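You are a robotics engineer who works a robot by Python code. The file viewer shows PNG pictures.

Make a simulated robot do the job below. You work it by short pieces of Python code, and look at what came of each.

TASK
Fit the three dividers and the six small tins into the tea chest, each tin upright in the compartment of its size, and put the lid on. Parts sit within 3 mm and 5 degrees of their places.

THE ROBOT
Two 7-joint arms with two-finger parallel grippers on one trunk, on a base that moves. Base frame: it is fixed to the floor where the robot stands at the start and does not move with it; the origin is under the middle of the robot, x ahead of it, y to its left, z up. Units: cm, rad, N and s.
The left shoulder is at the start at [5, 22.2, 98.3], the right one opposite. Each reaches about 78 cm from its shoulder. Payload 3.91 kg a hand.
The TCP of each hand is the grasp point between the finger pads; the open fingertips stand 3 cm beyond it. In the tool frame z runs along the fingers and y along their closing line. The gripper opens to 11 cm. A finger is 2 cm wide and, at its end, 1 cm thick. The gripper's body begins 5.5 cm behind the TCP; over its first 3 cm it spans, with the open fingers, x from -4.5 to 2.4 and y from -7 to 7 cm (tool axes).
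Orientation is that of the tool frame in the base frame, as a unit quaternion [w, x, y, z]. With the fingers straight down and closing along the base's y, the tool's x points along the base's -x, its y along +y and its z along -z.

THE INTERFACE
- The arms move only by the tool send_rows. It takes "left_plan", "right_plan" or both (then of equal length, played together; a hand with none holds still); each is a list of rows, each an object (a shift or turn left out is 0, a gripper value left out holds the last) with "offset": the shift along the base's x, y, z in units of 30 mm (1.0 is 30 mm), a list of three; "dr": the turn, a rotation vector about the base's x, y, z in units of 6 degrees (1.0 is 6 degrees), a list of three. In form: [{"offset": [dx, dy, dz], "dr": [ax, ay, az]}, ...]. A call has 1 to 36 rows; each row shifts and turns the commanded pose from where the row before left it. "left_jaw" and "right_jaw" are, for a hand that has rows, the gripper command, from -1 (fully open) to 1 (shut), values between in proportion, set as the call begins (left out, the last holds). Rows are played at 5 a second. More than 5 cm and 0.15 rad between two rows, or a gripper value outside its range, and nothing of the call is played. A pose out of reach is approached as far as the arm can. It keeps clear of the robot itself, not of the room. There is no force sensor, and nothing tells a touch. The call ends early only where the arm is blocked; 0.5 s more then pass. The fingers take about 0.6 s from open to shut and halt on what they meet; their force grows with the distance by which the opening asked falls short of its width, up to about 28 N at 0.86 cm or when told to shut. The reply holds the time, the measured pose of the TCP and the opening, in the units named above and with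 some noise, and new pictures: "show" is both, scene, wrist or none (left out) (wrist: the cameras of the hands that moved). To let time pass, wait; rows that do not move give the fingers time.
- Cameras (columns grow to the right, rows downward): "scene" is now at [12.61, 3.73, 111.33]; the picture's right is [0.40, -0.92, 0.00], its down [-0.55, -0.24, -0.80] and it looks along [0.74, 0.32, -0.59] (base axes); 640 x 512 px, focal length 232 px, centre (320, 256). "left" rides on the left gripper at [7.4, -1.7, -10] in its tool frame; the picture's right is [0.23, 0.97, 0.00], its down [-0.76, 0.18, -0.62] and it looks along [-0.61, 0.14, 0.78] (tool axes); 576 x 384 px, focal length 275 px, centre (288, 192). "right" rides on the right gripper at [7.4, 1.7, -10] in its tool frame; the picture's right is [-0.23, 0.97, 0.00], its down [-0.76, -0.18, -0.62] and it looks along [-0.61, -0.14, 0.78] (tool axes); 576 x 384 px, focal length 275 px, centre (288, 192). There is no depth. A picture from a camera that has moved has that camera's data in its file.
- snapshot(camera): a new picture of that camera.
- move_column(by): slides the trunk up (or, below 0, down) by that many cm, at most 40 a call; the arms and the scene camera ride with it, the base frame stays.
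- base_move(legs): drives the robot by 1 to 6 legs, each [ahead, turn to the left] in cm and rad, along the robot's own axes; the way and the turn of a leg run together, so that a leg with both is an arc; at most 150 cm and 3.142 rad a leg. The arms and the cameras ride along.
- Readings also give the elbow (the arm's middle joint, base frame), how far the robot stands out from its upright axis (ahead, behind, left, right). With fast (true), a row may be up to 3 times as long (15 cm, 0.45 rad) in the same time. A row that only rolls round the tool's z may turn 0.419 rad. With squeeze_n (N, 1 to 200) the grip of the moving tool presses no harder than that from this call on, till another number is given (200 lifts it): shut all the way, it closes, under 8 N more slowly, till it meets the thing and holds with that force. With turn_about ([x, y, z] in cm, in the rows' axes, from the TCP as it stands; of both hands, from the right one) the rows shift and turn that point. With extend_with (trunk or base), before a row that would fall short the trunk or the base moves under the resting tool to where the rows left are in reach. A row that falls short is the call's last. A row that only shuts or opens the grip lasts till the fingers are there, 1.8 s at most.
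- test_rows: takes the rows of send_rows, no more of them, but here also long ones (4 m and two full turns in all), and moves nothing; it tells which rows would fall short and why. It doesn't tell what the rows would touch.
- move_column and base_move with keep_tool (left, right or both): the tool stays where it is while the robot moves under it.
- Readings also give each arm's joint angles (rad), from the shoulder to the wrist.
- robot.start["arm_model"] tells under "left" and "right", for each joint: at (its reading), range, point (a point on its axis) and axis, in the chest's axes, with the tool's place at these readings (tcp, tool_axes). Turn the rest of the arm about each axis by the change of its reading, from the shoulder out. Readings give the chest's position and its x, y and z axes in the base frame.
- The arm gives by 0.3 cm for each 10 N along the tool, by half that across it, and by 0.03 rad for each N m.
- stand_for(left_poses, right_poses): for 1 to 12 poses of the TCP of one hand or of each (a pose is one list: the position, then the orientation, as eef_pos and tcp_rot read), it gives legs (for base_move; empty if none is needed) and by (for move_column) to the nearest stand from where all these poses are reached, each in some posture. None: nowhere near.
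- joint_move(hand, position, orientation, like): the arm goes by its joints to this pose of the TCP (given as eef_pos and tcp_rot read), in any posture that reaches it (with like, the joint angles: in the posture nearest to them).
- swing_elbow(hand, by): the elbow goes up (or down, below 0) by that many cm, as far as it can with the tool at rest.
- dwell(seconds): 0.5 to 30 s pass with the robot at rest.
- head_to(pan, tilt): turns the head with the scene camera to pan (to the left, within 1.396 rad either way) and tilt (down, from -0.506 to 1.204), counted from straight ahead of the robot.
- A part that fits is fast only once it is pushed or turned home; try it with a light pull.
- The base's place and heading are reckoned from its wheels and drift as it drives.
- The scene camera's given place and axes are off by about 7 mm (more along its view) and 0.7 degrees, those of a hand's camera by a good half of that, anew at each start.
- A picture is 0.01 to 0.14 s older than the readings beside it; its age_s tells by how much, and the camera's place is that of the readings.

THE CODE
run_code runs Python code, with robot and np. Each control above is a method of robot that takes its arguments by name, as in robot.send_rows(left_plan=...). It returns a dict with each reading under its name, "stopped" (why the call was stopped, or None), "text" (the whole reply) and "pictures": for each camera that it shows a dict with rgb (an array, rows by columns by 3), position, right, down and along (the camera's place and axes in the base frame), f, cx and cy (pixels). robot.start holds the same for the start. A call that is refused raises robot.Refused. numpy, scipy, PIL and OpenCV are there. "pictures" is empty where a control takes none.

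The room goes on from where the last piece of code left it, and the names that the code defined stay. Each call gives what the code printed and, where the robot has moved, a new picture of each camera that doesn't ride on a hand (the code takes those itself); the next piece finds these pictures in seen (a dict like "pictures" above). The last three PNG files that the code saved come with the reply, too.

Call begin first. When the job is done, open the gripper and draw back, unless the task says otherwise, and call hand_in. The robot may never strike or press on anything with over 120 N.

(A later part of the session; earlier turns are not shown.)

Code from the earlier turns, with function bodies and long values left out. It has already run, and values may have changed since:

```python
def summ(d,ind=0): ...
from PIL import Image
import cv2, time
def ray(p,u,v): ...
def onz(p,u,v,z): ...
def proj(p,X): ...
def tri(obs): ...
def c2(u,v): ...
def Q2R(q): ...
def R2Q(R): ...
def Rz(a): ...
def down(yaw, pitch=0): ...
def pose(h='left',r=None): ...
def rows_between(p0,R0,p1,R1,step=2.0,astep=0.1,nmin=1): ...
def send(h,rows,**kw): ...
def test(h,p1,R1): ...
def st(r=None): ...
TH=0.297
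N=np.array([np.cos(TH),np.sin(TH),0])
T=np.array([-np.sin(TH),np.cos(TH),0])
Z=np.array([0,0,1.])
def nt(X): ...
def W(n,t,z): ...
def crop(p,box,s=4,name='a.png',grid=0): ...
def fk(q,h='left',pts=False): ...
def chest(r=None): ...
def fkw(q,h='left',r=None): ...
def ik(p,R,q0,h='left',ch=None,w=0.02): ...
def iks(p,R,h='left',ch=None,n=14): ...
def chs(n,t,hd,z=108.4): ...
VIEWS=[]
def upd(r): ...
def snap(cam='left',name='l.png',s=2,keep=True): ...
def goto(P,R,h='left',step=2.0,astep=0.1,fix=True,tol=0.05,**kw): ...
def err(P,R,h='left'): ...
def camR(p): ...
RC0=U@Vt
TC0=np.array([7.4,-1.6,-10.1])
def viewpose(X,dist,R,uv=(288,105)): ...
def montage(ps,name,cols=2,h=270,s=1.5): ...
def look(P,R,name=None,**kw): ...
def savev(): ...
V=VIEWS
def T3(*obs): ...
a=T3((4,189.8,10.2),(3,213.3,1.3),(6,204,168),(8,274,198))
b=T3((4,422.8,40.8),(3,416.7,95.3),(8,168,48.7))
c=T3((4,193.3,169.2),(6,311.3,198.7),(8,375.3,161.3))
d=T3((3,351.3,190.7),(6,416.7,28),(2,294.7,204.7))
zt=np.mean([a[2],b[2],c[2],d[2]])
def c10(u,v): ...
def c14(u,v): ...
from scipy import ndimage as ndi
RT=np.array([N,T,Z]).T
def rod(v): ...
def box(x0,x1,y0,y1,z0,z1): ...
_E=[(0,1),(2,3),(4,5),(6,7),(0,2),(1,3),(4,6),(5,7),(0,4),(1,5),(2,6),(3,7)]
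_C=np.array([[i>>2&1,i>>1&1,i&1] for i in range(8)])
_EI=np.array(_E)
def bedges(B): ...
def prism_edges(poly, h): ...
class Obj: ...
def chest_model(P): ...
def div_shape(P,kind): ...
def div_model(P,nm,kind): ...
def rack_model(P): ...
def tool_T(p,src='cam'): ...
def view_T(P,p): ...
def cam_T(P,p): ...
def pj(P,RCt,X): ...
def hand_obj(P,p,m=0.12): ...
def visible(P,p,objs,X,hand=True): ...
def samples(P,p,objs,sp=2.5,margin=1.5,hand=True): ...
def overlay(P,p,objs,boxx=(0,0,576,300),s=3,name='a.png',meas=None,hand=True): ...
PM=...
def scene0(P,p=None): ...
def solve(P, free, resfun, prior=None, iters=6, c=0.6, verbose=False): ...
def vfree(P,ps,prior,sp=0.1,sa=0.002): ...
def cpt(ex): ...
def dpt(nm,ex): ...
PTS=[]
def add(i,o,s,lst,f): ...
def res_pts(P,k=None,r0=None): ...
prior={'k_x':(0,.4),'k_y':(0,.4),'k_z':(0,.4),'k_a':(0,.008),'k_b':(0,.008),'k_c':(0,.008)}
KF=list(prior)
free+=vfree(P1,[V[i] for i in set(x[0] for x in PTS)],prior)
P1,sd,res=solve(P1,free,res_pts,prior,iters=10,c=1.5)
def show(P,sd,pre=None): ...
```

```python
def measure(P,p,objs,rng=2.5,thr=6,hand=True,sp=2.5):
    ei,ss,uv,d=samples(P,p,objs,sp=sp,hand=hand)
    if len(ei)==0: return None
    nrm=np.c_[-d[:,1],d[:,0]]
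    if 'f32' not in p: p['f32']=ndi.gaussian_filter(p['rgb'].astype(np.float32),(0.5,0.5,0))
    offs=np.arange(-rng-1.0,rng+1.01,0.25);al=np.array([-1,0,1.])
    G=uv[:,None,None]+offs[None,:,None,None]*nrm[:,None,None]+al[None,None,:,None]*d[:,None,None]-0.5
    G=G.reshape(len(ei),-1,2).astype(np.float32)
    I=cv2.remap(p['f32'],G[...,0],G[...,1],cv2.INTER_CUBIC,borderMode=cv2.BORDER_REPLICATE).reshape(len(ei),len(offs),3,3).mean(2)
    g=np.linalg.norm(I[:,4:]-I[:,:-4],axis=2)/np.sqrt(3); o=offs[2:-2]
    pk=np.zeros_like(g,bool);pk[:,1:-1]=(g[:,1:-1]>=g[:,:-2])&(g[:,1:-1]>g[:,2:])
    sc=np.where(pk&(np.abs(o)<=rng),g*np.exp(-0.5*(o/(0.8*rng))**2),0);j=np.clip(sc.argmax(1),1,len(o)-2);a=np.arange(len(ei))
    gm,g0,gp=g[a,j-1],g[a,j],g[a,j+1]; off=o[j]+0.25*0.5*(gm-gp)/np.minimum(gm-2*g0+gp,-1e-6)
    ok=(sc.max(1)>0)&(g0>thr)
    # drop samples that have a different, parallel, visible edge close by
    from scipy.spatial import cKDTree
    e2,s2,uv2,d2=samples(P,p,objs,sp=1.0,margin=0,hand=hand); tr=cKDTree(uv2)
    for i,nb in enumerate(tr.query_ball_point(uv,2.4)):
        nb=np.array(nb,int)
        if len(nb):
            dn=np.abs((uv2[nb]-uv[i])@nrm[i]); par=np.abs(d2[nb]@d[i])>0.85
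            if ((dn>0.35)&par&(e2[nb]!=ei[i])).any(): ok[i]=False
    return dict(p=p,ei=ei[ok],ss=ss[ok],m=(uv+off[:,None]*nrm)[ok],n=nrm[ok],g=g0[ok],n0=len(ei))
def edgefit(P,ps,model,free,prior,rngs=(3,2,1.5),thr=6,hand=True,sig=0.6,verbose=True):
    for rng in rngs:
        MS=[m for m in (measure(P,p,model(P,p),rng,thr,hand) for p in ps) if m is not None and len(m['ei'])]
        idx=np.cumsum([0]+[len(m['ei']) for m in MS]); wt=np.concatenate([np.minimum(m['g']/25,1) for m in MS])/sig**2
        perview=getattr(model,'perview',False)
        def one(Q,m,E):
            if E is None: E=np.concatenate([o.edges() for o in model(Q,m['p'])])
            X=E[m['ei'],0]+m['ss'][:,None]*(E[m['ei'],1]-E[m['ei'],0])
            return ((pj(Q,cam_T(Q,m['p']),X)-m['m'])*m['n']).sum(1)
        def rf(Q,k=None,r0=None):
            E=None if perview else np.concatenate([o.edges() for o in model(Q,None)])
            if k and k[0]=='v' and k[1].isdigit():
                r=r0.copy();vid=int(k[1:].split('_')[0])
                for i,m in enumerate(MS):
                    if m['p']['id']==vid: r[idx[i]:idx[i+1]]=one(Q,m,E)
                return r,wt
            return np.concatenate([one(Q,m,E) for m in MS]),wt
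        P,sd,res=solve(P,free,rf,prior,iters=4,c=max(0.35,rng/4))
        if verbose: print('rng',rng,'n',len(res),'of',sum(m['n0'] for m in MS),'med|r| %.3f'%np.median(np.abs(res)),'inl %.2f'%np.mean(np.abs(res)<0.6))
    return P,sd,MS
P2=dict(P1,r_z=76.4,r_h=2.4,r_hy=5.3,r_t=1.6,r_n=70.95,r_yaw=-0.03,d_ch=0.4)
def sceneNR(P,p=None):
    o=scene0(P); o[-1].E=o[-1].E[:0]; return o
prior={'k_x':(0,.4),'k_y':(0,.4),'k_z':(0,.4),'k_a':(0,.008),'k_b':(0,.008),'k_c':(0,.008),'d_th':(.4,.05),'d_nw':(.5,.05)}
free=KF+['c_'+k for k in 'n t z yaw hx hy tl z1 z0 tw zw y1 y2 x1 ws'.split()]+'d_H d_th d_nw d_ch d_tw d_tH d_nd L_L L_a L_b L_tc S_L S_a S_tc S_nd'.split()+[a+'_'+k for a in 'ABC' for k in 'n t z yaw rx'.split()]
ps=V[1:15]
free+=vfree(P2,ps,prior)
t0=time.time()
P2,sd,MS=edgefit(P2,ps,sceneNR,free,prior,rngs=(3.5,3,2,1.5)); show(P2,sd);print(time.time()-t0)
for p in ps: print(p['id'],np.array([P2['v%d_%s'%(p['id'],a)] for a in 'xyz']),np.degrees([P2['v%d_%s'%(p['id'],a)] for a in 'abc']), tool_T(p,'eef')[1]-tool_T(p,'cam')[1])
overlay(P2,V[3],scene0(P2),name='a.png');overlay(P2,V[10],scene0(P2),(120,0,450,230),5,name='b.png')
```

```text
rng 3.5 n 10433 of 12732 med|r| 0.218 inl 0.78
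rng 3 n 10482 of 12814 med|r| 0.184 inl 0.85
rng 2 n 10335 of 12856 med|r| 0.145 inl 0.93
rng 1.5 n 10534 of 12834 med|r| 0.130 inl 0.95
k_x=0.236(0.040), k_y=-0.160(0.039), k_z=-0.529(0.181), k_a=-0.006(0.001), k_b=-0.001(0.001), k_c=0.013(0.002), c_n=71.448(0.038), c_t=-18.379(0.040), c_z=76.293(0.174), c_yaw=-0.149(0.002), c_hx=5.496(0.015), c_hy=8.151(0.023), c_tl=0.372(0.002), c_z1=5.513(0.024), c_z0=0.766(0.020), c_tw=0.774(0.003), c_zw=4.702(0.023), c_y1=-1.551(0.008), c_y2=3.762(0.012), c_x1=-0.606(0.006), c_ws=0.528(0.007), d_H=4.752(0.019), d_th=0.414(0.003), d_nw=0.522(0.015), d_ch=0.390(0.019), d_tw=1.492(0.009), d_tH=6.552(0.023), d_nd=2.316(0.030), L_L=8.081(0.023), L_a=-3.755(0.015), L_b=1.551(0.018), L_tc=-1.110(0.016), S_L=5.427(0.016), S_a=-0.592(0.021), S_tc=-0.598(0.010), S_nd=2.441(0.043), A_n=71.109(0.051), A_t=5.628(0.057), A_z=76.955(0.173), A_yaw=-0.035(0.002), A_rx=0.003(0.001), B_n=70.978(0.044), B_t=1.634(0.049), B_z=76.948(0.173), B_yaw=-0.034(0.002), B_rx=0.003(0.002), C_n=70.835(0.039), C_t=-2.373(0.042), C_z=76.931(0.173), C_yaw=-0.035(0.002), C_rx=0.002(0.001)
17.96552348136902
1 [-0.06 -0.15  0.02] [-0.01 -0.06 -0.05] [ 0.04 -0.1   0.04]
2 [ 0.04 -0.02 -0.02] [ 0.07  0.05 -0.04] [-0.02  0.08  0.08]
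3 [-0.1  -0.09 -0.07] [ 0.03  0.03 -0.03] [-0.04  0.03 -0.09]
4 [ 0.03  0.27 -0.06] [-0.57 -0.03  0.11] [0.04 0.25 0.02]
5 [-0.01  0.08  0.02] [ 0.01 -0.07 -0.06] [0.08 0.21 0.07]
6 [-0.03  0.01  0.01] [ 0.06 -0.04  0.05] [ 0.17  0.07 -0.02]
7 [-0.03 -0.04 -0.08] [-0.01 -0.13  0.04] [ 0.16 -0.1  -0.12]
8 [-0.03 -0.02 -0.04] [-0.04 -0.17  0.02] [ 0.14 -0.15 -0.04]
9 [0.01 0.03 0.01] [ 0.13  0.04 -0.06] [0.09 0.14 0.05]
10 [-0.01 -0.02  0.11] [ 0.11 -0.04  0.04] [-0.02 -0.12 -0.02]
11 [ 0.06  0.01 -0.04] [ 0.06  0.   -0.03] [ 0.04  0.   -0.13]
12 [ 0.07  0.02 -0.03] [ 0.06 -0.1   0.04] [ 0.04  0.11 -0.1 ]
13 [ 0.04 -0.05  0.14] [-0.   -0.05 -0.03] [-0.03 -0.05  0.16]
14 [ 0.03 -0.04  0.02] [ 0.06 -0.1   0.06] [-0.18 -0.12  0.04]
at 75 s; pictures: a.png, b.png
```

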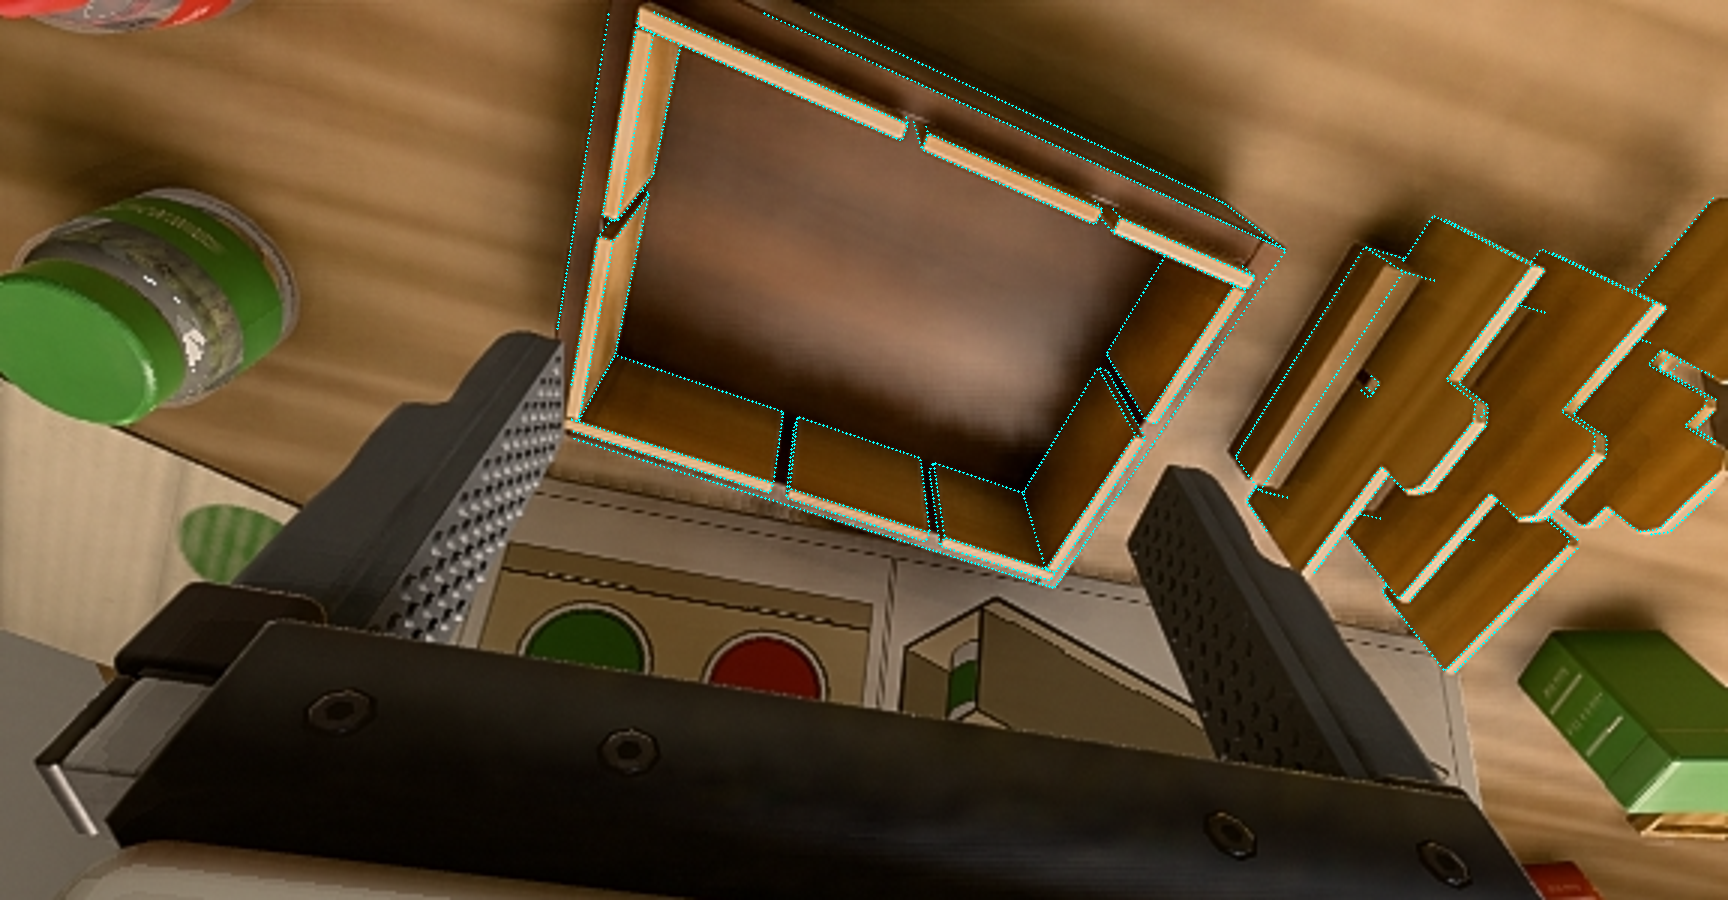

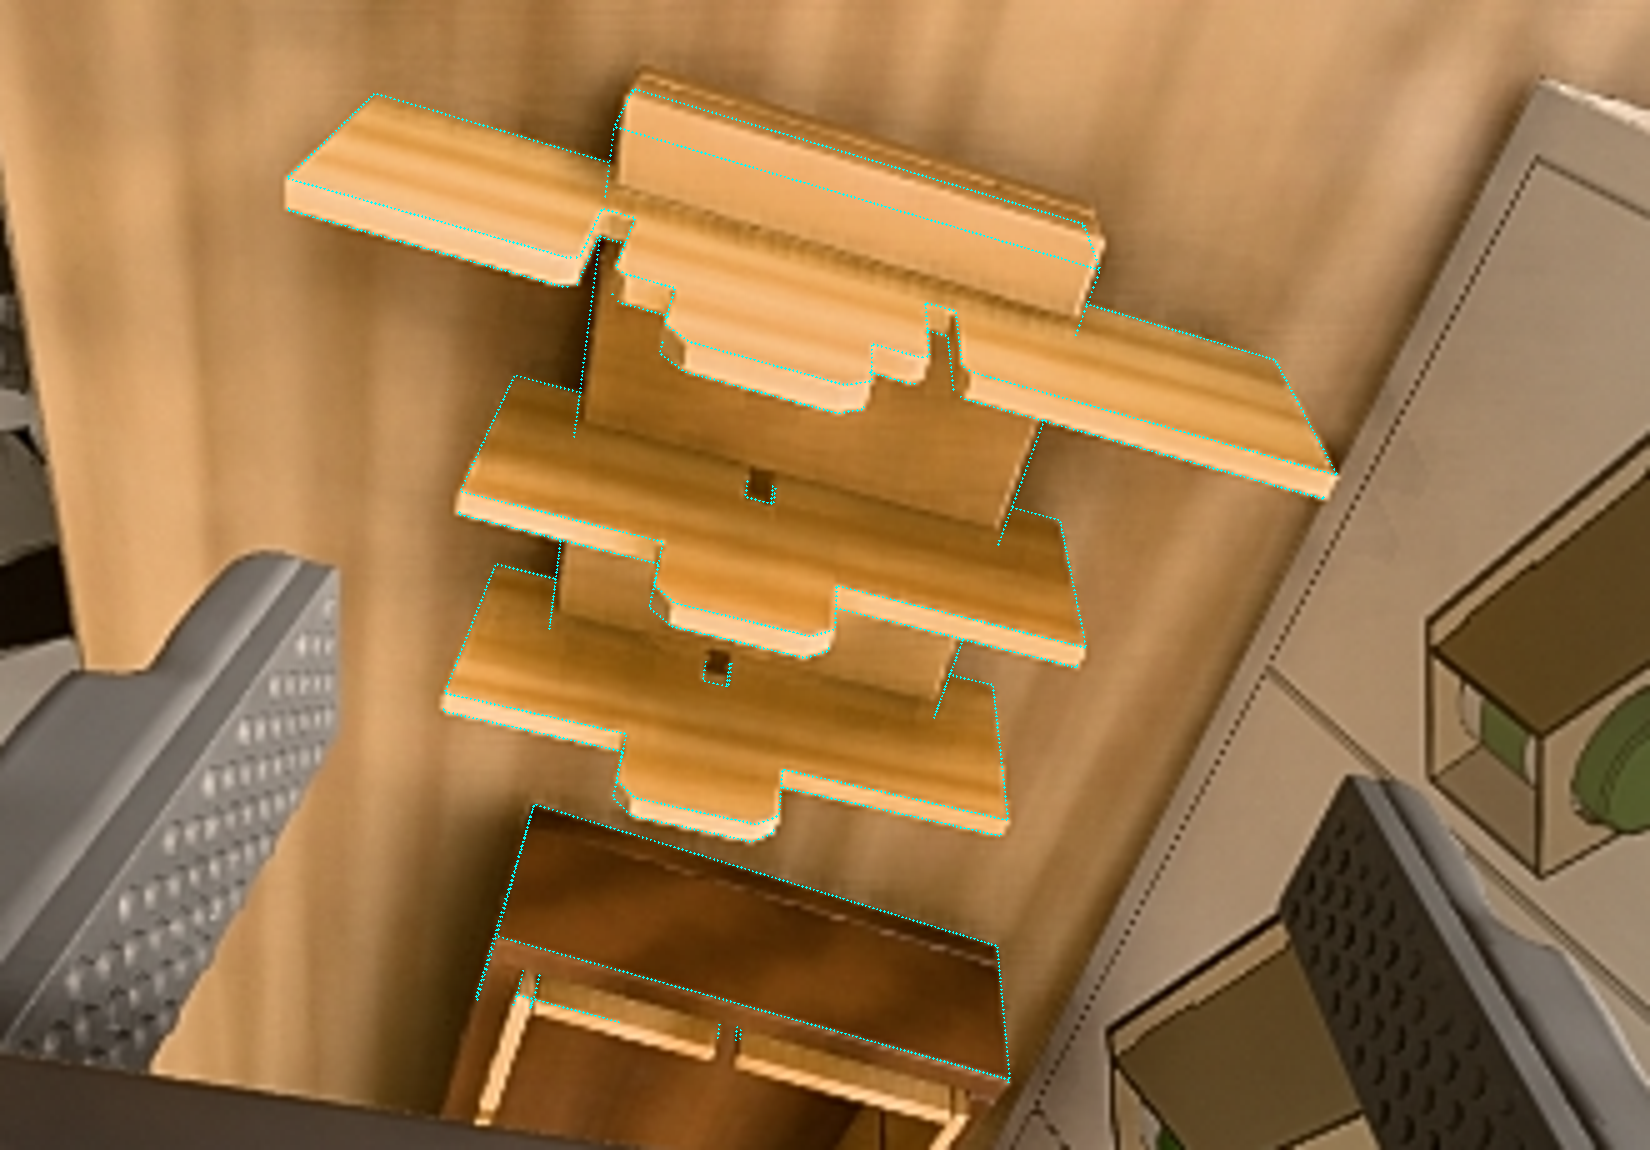

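```python
prior2=dict(prior,k_f=(274.7,3),k_cx=(288,3),k_cy=(192,3),k_k1=(0,0.05))
P3,sd,MS=edgefit(P2,ps,sceneNR,free+['k_f','k_cx','k_cy','k_k1'],prior2,rngs=(2.5,1.5,1.5)); show(P3,sd)
for p,m in zip(ps,MS): print(p['id'],np.array([P3['v%d_%s'%(p['id'],a)] for a in 'xyz']),np.degrees([P3['v%d_%s'%(p['id'],a)] for a in 'abc']), tool_T(p,'eef')[1]-tool_T(p,'cam')[1],len(m['ei']),m['n0'])
overlay(P3,V[4],scene0(P3),(160,0,576,210),4,name='a.png')
a=crop(V[6],(20,90,220,230),6,None);b=crop(V[6],(350,140,550,280),6,None)
M=Image.new('RGB',(1200,1680));M.paste(a,(0,0));M.paste(b,(0,840));M.save('b.png')
```

```text
rng 2.5 n 10687 of 12830 med|r| 0.127 inl 0.94
rng 1.5 n 10715 of 12853 med|r| 0.119 inl 0.96
rng 1.5 n 10729 of 12847 med|r| 0.118 inl 0.96
k_x=0.226(0.041), k_y=-0.196(0.039), k_z=-0.520(0.182), k_a=-0.005(0.001), k_b=0.000(0.001), k_c=0.008(0.002), c_n=71.479(0.038), c_t=-18.372(0.040), c_z=76.331(0.174), c_yaw=-0.144(0.002), c_hx=5.491(0.015), c_hy=8.146(0.023), c_tl=0.371(0.002), c_z1=5.500(0.024), c_z0=0.759(0.020), c_tw=0.776(0.003), c_zw=4.697(0.023), c_y1=-1.549(0.008), c_y2=3.758(0.012), c_x1=-0.604(0.006), c_ws=0.526(0.007), d_H=4.751(0.018), d_th=0.414(0.003), d_nw=0.522(0.015), d_ch=0.386(0.017), d_tw=1.482(0.009), d_tH=6.549(0.023), d_nd=2.314(0.028), L_L=8.077(0.024), L_a=-3.755(0.015), L_b=1.546(0.017), L_tc=-1.103(0.015), S_L=5.421(0.016), S_a=-0.602(0.019), S_tc=-0.607(0.009), S_nd=2.433(0.040), A_n=71.034(0.051), A_t=5.608(0.057), A_z=76.903(0.173), A_yaw=-0.030(0.002), A_rx=0.002(0.002), B_n=70.915(0.044), B_t=1.604(0.049), B_z=76.914(0.173), B_yaw=-0.030(0.002), B_rx=0.002(0.002), C_n=70.791(0.039), C_t=-2.395(0.042), C_z=76.917(0.173), C_yaw=-0.030(0.002), C_rx=0.002(0.001), k_f=274.779(0.330), k_cx=287.880(0.161), k_cy=191.572(0.299), k_k1=0.001(0.001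)
1 [-0.02 -0.11  0.02] [-0.13 -0.07 -0.04] [ 0.04 -0.1   0.04] 1162 1335
2 [ 0.08  0.   -0.01] [ 0.02  0.03 -0.04] [-0.02  0.08  0.08] 822 1008
3 [-0.06 -0.05 -0.05] [-0.09  0.02 -0.03] [-0.04  0.03 -0.09] 1101 1435
4 [ 0.06  0.15 -0.05] [-0.   -0.08  0.09] [0.04 0.25 0.02] 1290 1403
5 [0.03 0.1  0.04] [-0.05 -0.08 -0.08] [0.08 0.21 0.07] 886 1078
6 [-0.    0.02  0.03] [ 0.05 -0.05  0.06] [ 0.17  0.07 -0.02] 710 896
7 [ 0.01 -0.04 -0.06] [-0.01 -0.09  0.05] [ 0.16 -0.1  -0.12] 776 824
8 [-0.   -0.01 -0.02] [-0.05 -0.17  0.03] [ 0.14 -0.15 -0.04] 708 906
9 [-0.01  0.    0.01] [ 0.15  0.03 -0.06] [0.09 0.14 0.05] 569 788
10 [-0.06 -0.    0.11] [-0.01 -0.01 -0.  ] [-0.02 -0.12 -0.02] 554 575
11 [-0.   -0.   -0.04] [ 0.02  0.01 -0.07] [ 0.04  0.   -0.13] 435 572
12 [ 0.    0.02 -0.04] [-0.01 -0.11  0.02] [ 0.04  0.11 -0.1 ] 713 941
13 [ 0.   -0.04  0.1 ] [-0.11 -0.   -0.03] [-0.03 -0.05  0.16] 572 638
14 [-0.02 -0.03 -0.03] [ 0.   -0.07  0.04] [-0.18 -0.12  0.04] 431 448
at 75 s; pictures: a.png, b.png
```

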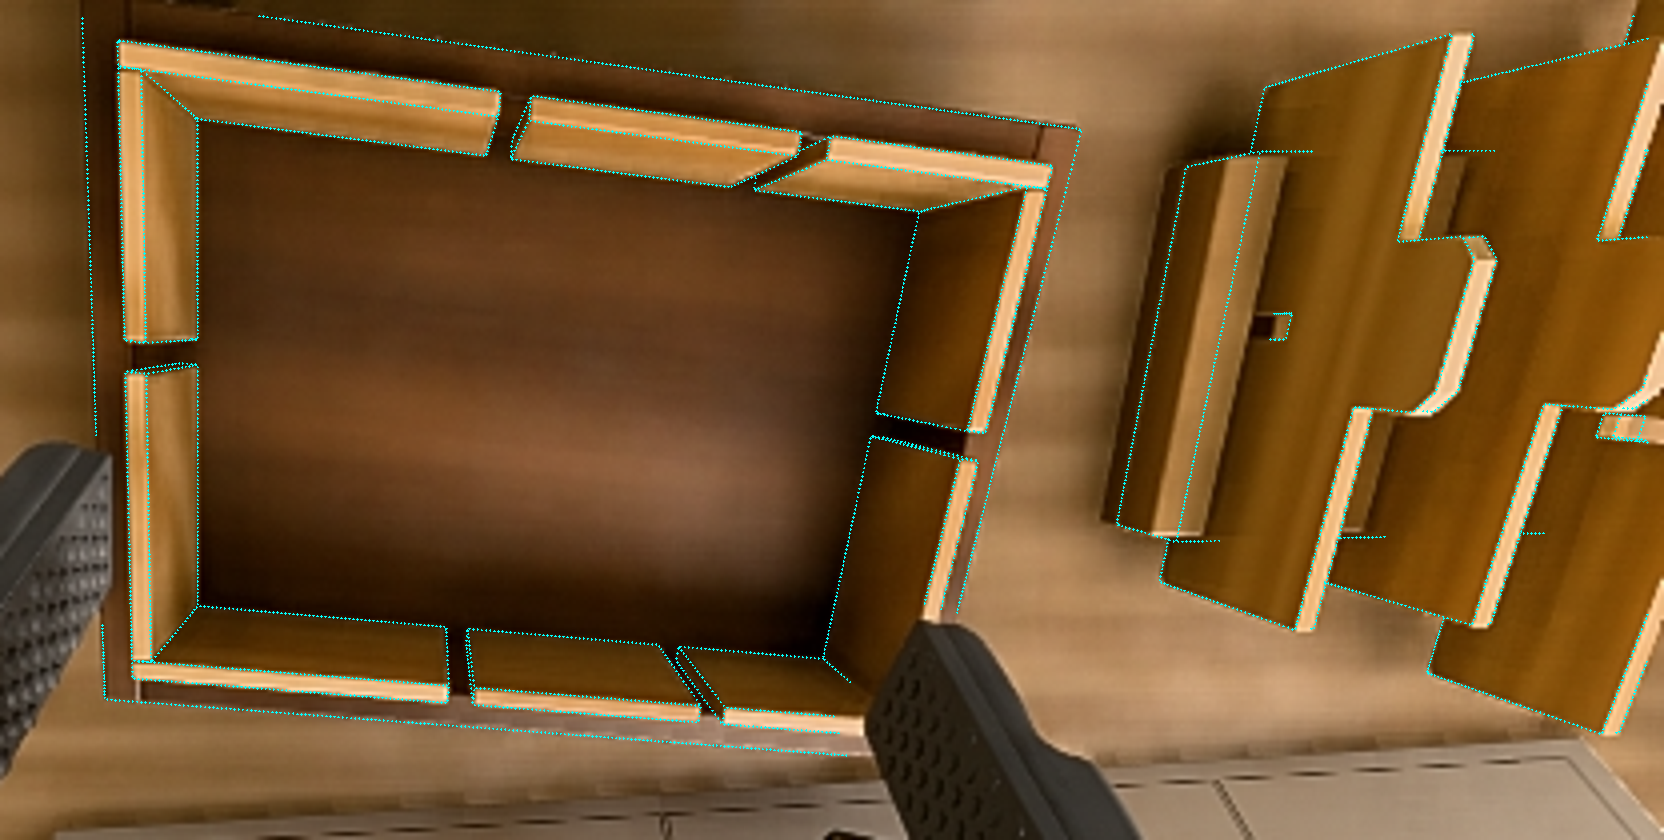

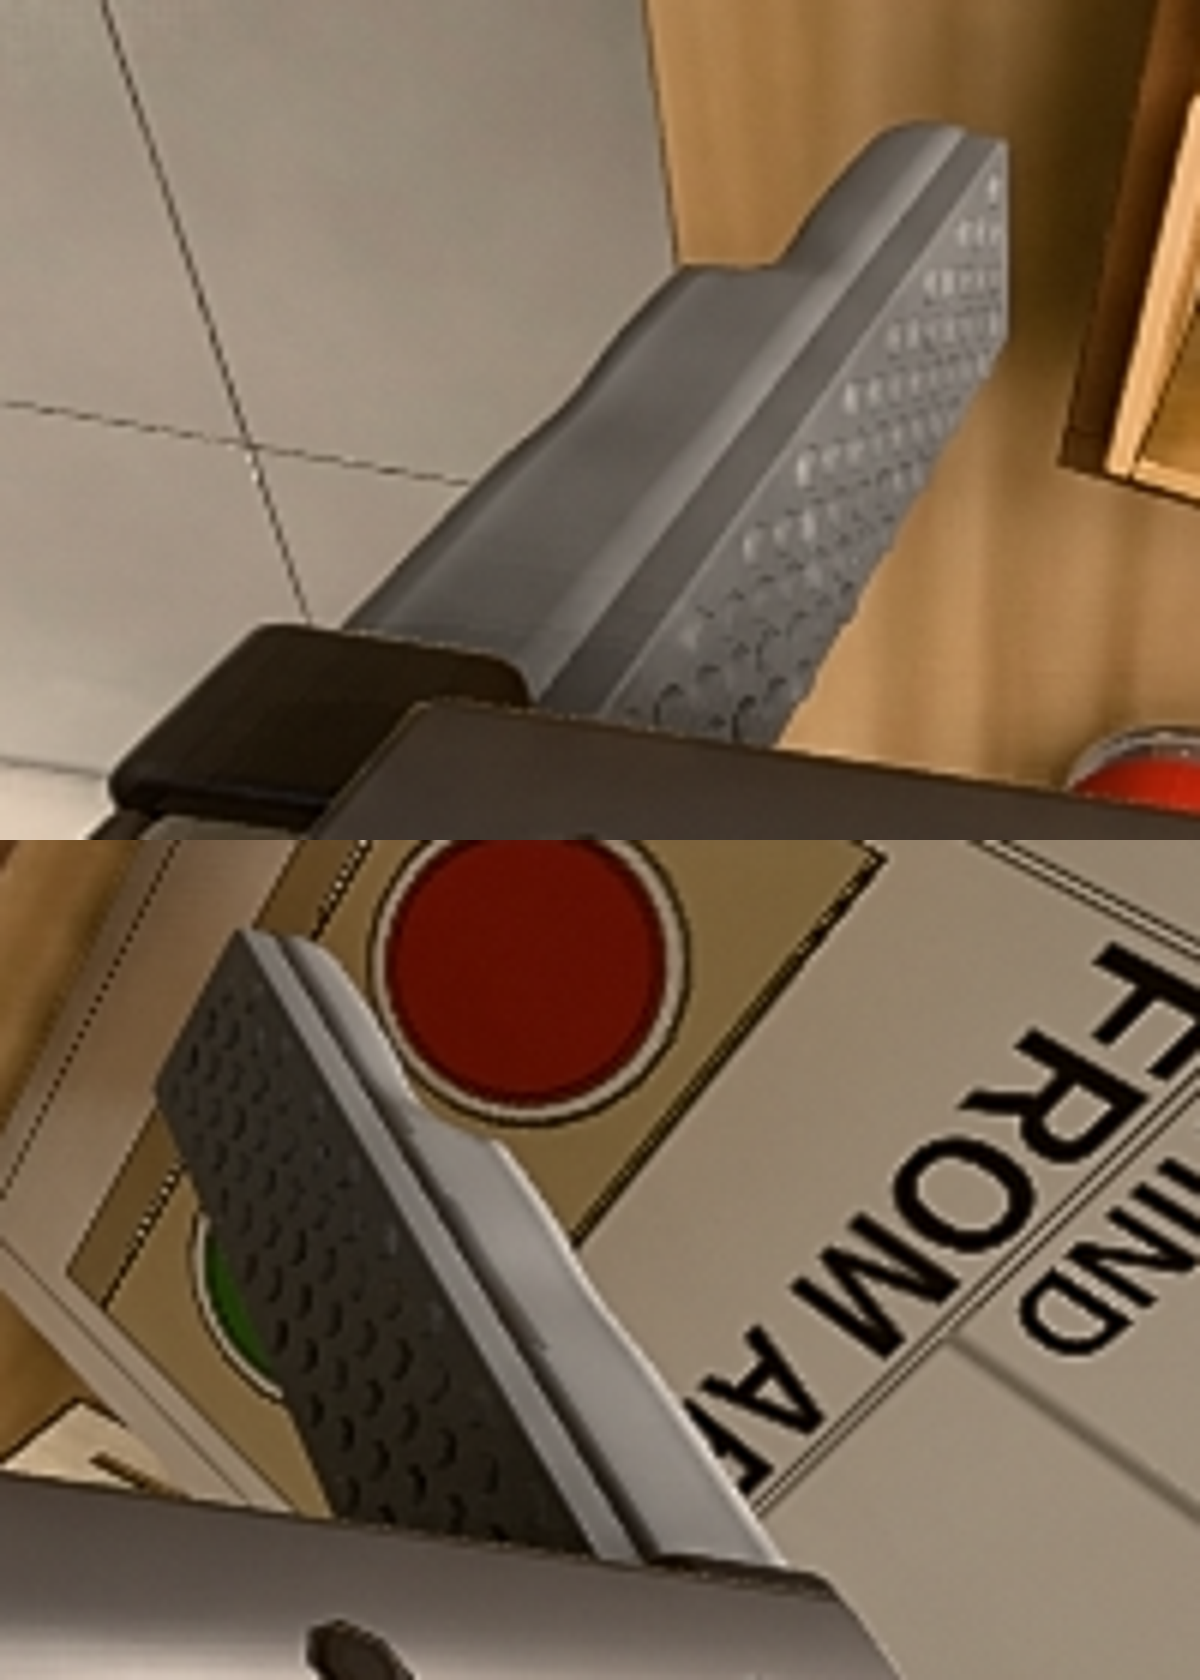

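```python
def toolray(P,u,v):
    Rc=rod([P['k_a'],P['k_b'],P['k_c']])@RC0; c=TC0+[P['k_x'],P['k_y'],P['k_z']]
    return c,Rc@np.array([(u-P['k_cx'])/P['k_f'],(v-P['k_cy'])/P['k_f'],1])
for P in (PM,P3):
  for (u,v),y in [((187.8,113.5),-5.49),((187.8,147.5),-5.49),((390.5,154.7),5.49),((375.8,182),5.49),((20+613/6,90+716/6),-5.49),((20+773/6,90+743/6),-5.49),((350+600/6,140+718/6),5.49),((350+333/6,140+675/6),5.49)]:
    c,d=toolray(P,u,v); print(c+d*(y-c[1])/d[1],end=' ')
  print()
```

```text
[ 0.42 -5.49  4.07] [-1.74 -5.49  4.13] [1.25 5.49 2.66] [-0.62  5.49  2.65] [ 0.29 -5.49 -3.44] [-1.66 -5.49 -1.63] [ 1.26  5.49 -4.24] [-0.61  5.49 -2.46] 
[ 0.96 -5.49  2.97] [-1.08 -5.49  2.97] [1.26 5.49 2.38] [-0.66  5.49  2.41] [ 0.91 -5.49 -4.3 ] [-0.93 -5.49 -2.59] [ 1.24  5.49 -4.64] [-0.69  5.49 -2.8 ]
at 75 s; pictures: none, as the robot has not moved
```

```python
def tool_T(p,src='avg'):
    Rc=camR(p)@RC0.T; tc=np.array(p['position'])-Rc@TC0
    Re=p['R'].as_matrix(); te=p['tcp']
    if src=='cam': R,t=Rc,tc
    elif src=='eef': R,t=Re,te
    else:
        if '_avg' not in p: p['_avg']=(rod(0.5*cv2.Rodrigues(Re@Rc.T)[0].ravel())@Rc,(tc+te)/2)
        R,t=p['_avg']
    return RT.T@R,RT.T@t
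def view_T(P,p):
    R,t=tool_T(p); k='v%d_'%p['id']
    if k+'x' in P:
        t=t+[P[k+'x'],P[k+'y'],P[k+'z']]; R=rod([P[k+'a'],P[k+'b'],P[k+'c']])@R
    return R,t
ZERO=[{'offset':[0,0,0],'dr':[0,0,0]}]
def jaw(v,n=4,**kw):
    r=upd(robot.send_rows(left_plan=ZERO*n,left_jaw=float(v),**kw)); return r['left_grip_width']
goto(W(70,0,97),down(TH,0))
ps2=[]
for v,(P_,yaw,pitch) in zip([-0.5,0,0.5,0.8,1.0],[((68,-5,97),0,0),((66,-12,100),-0.5,0),((71,-10,90),-1.0,-0.1),((68,-18,90),-0.3,0.0),((70,-16,104),-0.3,-0.3)]):
    goto(W(*P_),down(TH+yaw,pitch)); print(v,jaw(v)); ps2.append(snap(name=None))
montage(ps2,'m.png')
```

```text
-0.5 8.29
0 5.5
0.5 2.8
0.8 1.12
1.0 0.03
at 93 s; pictures: scene, m.png
```

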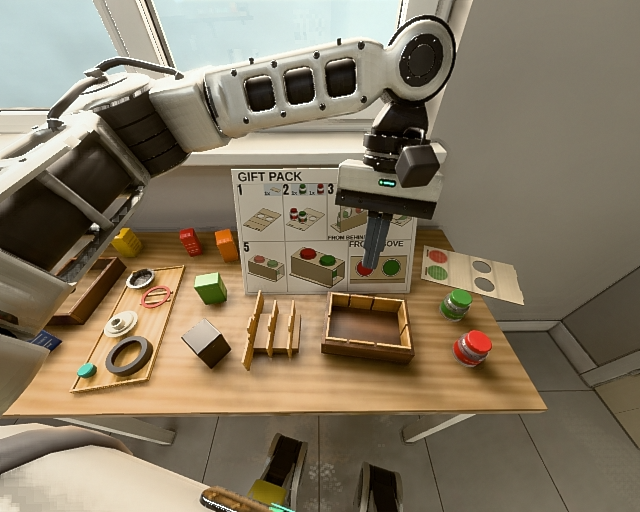

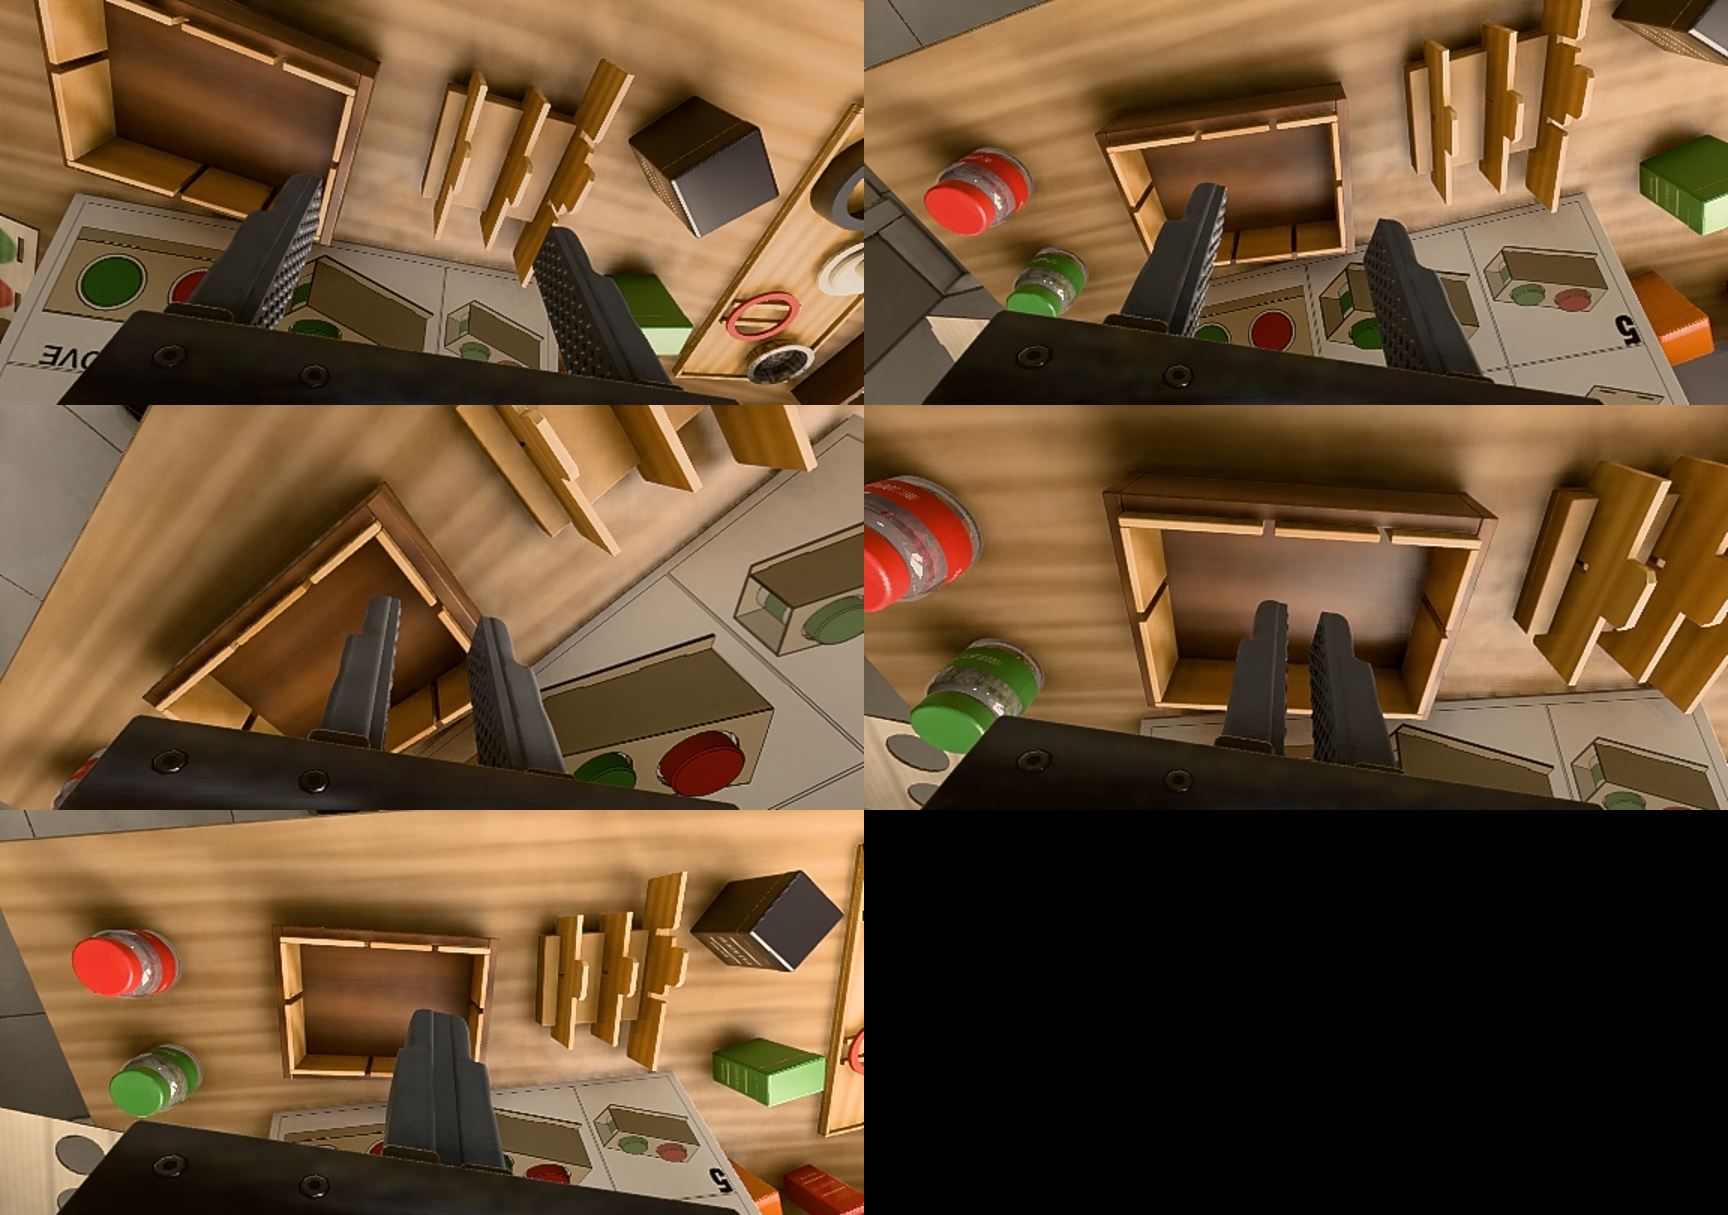

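```python
def finger_model(P,p):
    R,t=view_T(P,p); g=p['grip']/2+P['f_g']; w=P['f_w']; zt=P['f_z'];E=[];B=[box(-4.5,2.6,-9,9,-14,-5.0)]
    for s in(-1,1):
        y=s*g
        if s*(y+1.85)>0.8: E+= [[(-w,y,zt),(w,y,zt)],[(-w,y,-4),(-w,y,zt)],[(w,y,-4),(w,y,zt)]]
        else: E+= [[(w,y,-4),(w,y,zt)],[(w,y,-4),(w,y,-4)],[(w,y,-4),(w,y,-4)]]
        B.append(box(-w,w,y,y+s*0.9,-6,zt))
    return Obj(R,t,B,np.array(E,float))
_measure=measure
def measure(P,p,objs,rng=2.5,thr=6,hand=True,sp=2.5): return _measure(P,p,objs,rng,thr,p.get('hand',hand),sp)
_c={}
def mjoint(P,p):
    if p.get('fing'): return [finger_model(P,p)]
    key=tuple(v for k,v in P.items() if k[0] not in 'vkf')
    if _c.get('k')!=key: _c['k']=key;_c['o']=sceneNR(P)
    return _c['o']
mjoint.perview=True
P4=dict(P3,k_f=274.7,k_cx=288,k_cy=192,k_k1=0,f_g=0,f_w=0.97,f_z=3.0,r_h=1.7)
for k in list(P4):
    if k[0]=='v': P4[k]=0.
P4.update(k_y=-0.3,k_z=-0.12,k_x=0.08)
ps=V[1:20]; pf=[dict(V[i],fing=True,hand=False) for i in (2,4,6,15,16,17,18)]
a=overlay(P4,pf[2],[finger_model(P4,pf[2])],(60,90,500,280),4,name=None,hand=False)
b=overlay(P4,pf[4],[finger_model(P4,pf[4])],(60,90,500,280),4,name=None,hand=False)
M=Image.new('RGB',(1760,1520));M.paste(a,(0,0));M.paste(b,(0,760));M.save('b.png')
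```

```text
at 93 s; pictures: b.png
```

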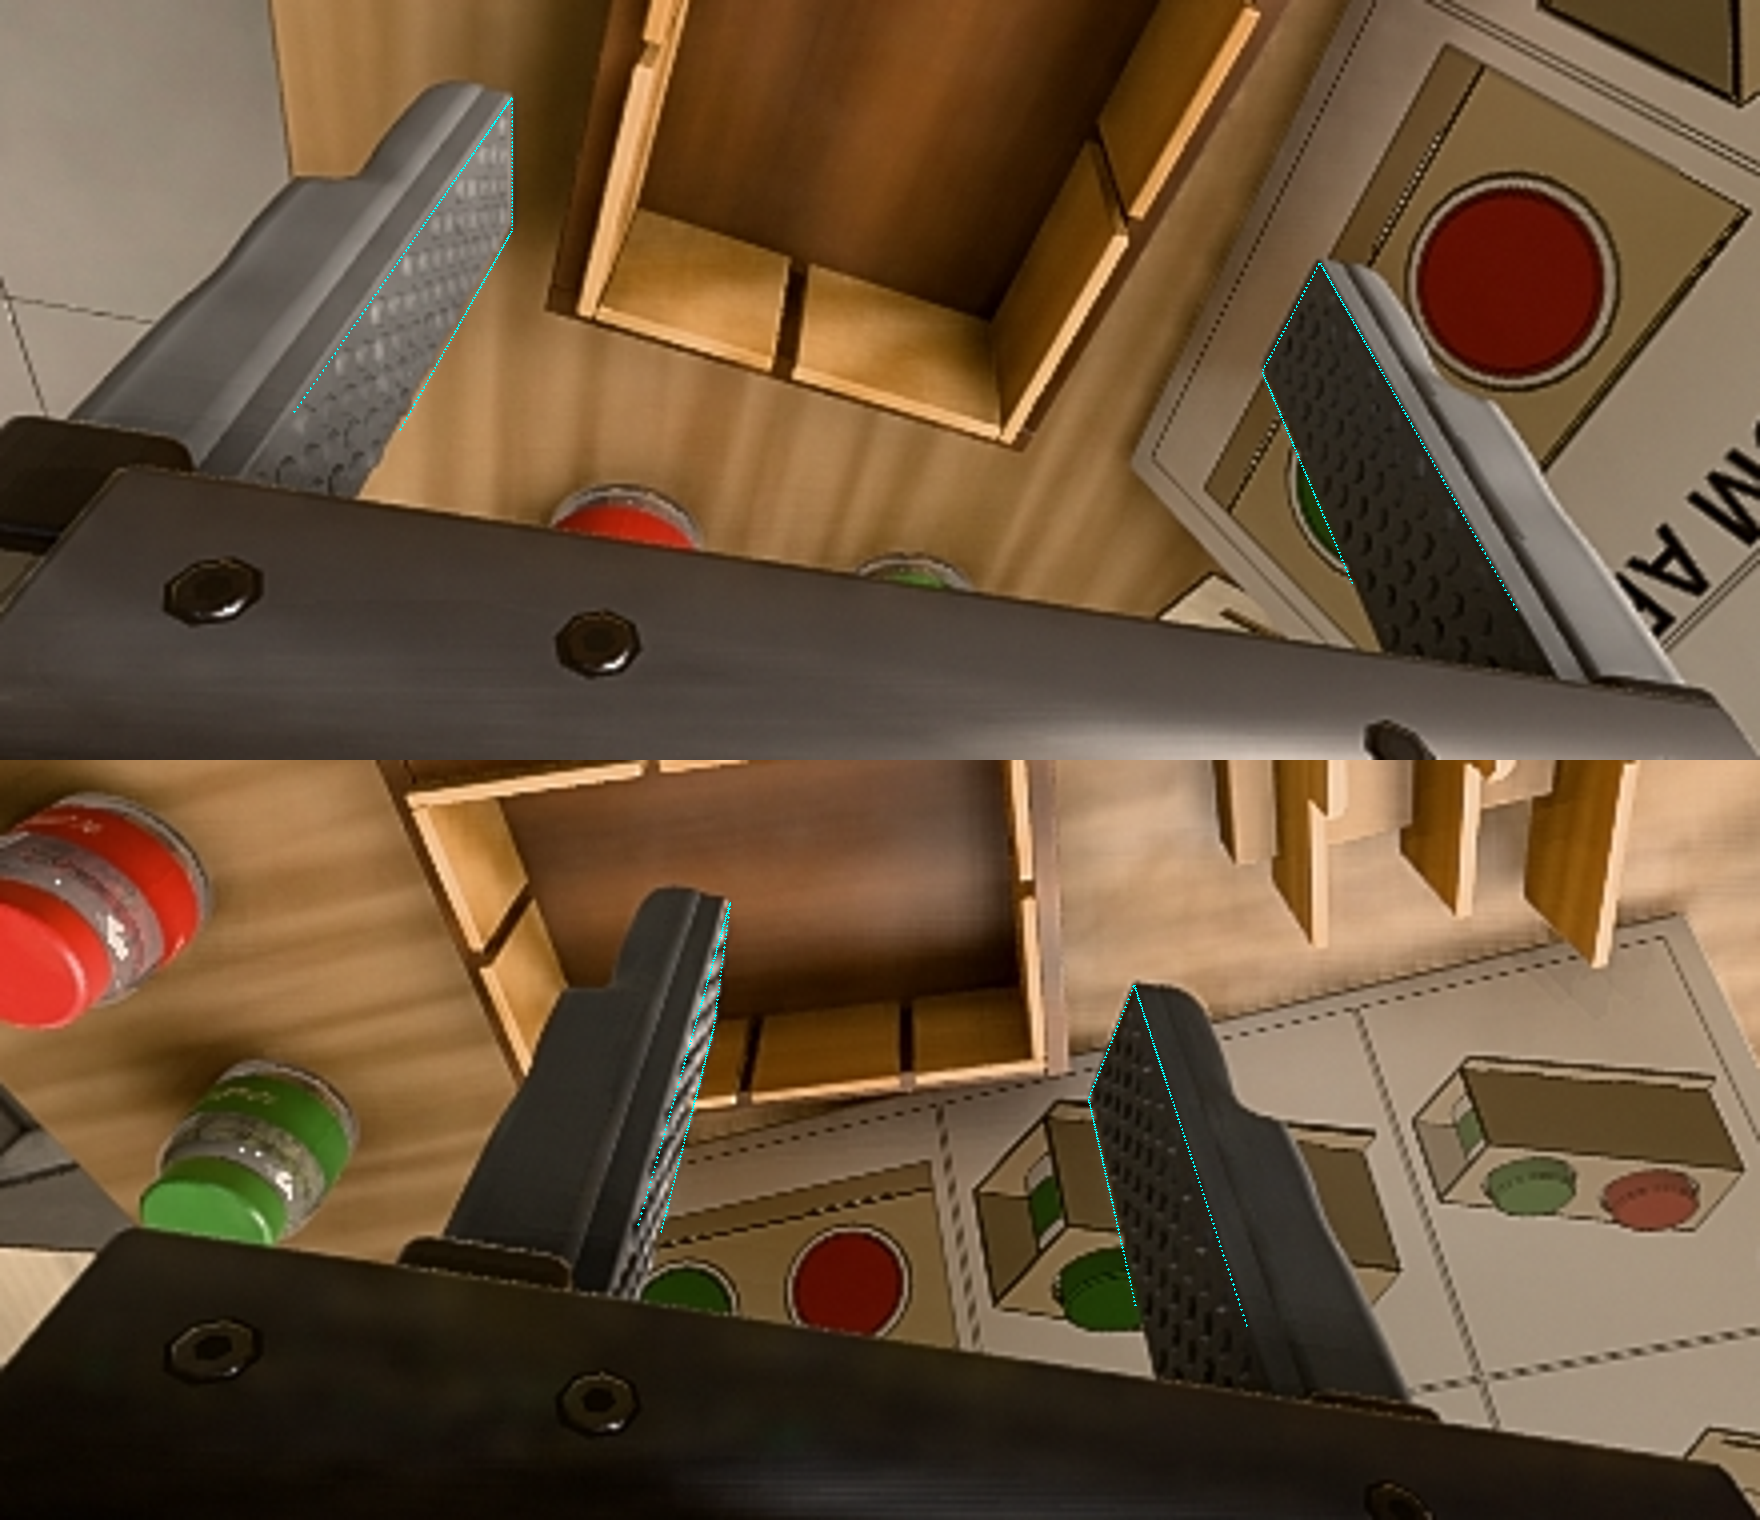

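```python
def setcam(P,p,RCt):
    # choose the per-view correction so that the camera has pose RCt
    Rk=rod([P['k_a'],P['k_b'],P['k_c']])@RC0; R=RCt[0]@Rk.T; t=RCt[1]-R@(TC0+[P['k_x'],P['k_y'],P['k_z']])
    R0,t0=tool_T(p);k='v%d_'%p['id']
    for a,x in zip('xyzabc',np.r_[t-t0,cv2.Rodrigues(R@R0.T)[0].ravel()]): P[k+a]=x
def camP3(p):
    R,t=tool_T(p,'cam');k='v%d_'%p['id'];P=P3
    if k+'x' in P: t=t+[P[k+'x'],P[k+'y'],P[k+'z']]; R=rod([P[k+'a'],P[k+'b'],P[k+'c']])@R
    else: R,t=tool_T(p)
    return R@rod([P['k_a'],P['k_b'],P['k_c']])@RC0, t+R@(TC0+[P['k_x'],P['k_y'],P['k_z']])
prior={'k_x':(0,.4),'k_y':(0,.4),'k_z':(0,.4),'k_a':(0,.008),'k_b':(0,.008),'k_c':(0,.008),'d_th':(.4,.05),'d_nw':(.5,.05),'f_g':(0,0.05),'f_w':(1,0.05),'f_z':(3,0.1)}
free=KF+['f_g','f_w','f_z']+['c_'+k for k in 'n t z yaw hx hy tl z1 z0 tw zw y1 y2 x1 ws'.split()]+'d_H d_th d_nw d_ch d_tw d_tH d_nd L_L L_a L_b L_tc S_L S_a S_tc S_nd'.split()+[a+'_'+k for a in 'ABC' for k in 'n t z yaw rx'.split()]
free+=vfree(P4,ps,prior,0.05,0.001)
for p in ps: setcam(P4,p,camP3(p))
t0=time.time()
P5,sd,MS=edgefit(P4,ps+pf,mjoint,free,prior,rngs=(3,2.5,2,1.5)); show(P5,sd);print(time.time()-t0)
for p,m in zip(ps,MS): print(p['id'],np.array([P5['v%d_%s'%(p['id'],a)] for a in 'xyz']),np.degrees([P5['v%d_%s'%(p['id'],a)] for a in 'abc']), tool_T(p,'eef')[1]-tool_T(p,'cam')[1],len(m['ei']),m['n0'])
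```

```text
rng 3 n 16035 of 19037 med|r| 0.135 inl 0.91
rng 2.5 n 15867 of 18689 med|r| 0.133 inl 0.93
rng 2 n 15892 of 18689 med|r| 0.130 inl 0.94
rng 1.5 n 15874 of 18698 med|r| 0.129 inl 0.94
k_x=0.163(0.008), k_y=-0.309(0.008), k_z=-0.456(0.066), k_a=-0.006(0.000), k_b=-0.001(0.000), k_c=0.008(0.001), f_g=0.082(0.004), f_w=0.988(0.003), f_z=2.930(0.066), c_n=71.489(0.015), c_t=-18.424(0.015), c_z=76.323(0.070), c_yaw=-0.144(0.001), c_hx=5.478(0.006), c_hy=8.128(0.009), c_tl=0.371(0.002), c_z1=5.483(0.018), c_z0=0.758(0.018), c_tw=0.773(0.002), c_zw=4.705(0.018), c_y1=-1.549(0.006), c_y2=3.747(0.007), c_x1=-0.604(0.005), c_ws=0.529(0.006), d_H=4.733(0.011), d_th=0.411(0.002), d_nw=0.530(0.012), d_ch=0.383(0.014), d_tw=1.474(0.006), d_tH=6.523(0.014), d_nd=2.307(0.024), L_L=8.055(0.011), L_a=-3.739(0.010), L_b=1.550(0.015), L_tc=-1.093(0.013), S_L=5.408(0.007), S_a=-0.585(0.011), S_tc=-0.603(0.007), S_nd=2.428(0.030), A_n=71.025(0.019), A_t=5.495(0.022), A_z=76.929(0.069), A_yaw=-0.030(0.001), A_rx=0.001(0.001), B_n=70.909(0.017), B_t=1.505(0.019), B_z=76.929(0.068), B_yaw=-0.029(0.001), B_rx=0.001(0.001), C_n=70.791(0.016), C_t=-2.481(0.016), C_z=76.923(0.068), C_yaw=-0.030(0.001), C_rx=0.002(0.001)
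36.70188307762146
1 [-0.08 -0.01 -0.02] [-0.06 -0.02 -0.  ] [ 0.04 -0.1   0.04] 1157 1337
2 [-0.   -0.02 -0.06] [ 0.01  0.01 -0.03] [-0.02  0.08  0.08] 826 1009
3 [-0.07 -0.01 -0.02] [-0.05  0.02 -0.02] [-0.04  0.03 -0.09] 1127 1426
4 [ 0.04  0.11 -0.04] [ 0.04 -0.02  0.01] [0.04 0.25 0.02] 1289 1403
5 [ 0.05  0.05 -0.  ] [-0.01 -0.01 -0.03] [0.08 0.21 0.07] 918 1072
6 [ 0.04 -0.02  0.03] [-0.01 -0.02  0.07] [ 0.17  0.07 -0.02] 710 896
7 [ 0.07 -0.03  0.  ] [ 0.01 -0.04 -0.01] [ 0.16 -0.1  -0.12] 776 824
8 [ 0.06 -0.03 -0.02] [-0.01 -0.08 -0.  ] [ 0.14 -0.15 -0.04] 708 911
9 [ 0.04 -0.04 -0.03] [ 0.06 -0.    0.01] [0.09 0.14 0.05] 579 799
10 [ 0.06 -0.01  0.08] [-0.   -0.02  0.05] [-0.02 -0.12 -0.02] 563 586
11 [0.02 0.02 0.01] [ 0.02  0.   -0.02] [ 0.04  0.   -0.13] 467 608
12 [-0.02 -0.01  0.02] [-0.02 -0.03  0.02] [ 0.04  0.11 -0.1 ] 756 945
13 [-0.08 -0.05  0.03] [-0.05  0.01 -0.01] [-0.03 -0.05  0.16] 577 645
14 [-0.07 -0.06 -0.05] [ 0.   -0.01  0.04] [-0.18 -0.12  0.04] 437 461
15 [-0.05 -0.01 -0.  ] [ 0.01  0.   -0.02] [-0.14  0.09 -0.06] 857 1109
16 [-0.04  0.01  0.  ] [0.02 0.01 0.01] [ 0.08  0.39 -0.03] 759 973
17 [0.02 0.04 0.03] [-0.03 -0.07 -0.05] [ 0.    0.01 -0.01] 666 724
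18 [-0.    0.09  0.03] [-0.   -0.02 -0.02] [ 0.23 -0.07 -0.05] 1049 1228
19 [-0.   -0.02 -0.02] [-0.03 -0.02 -0.01] [-0.08 -0.   -0.06] 787 825
at 93 s; pictures: none, as the robot has not moved
```

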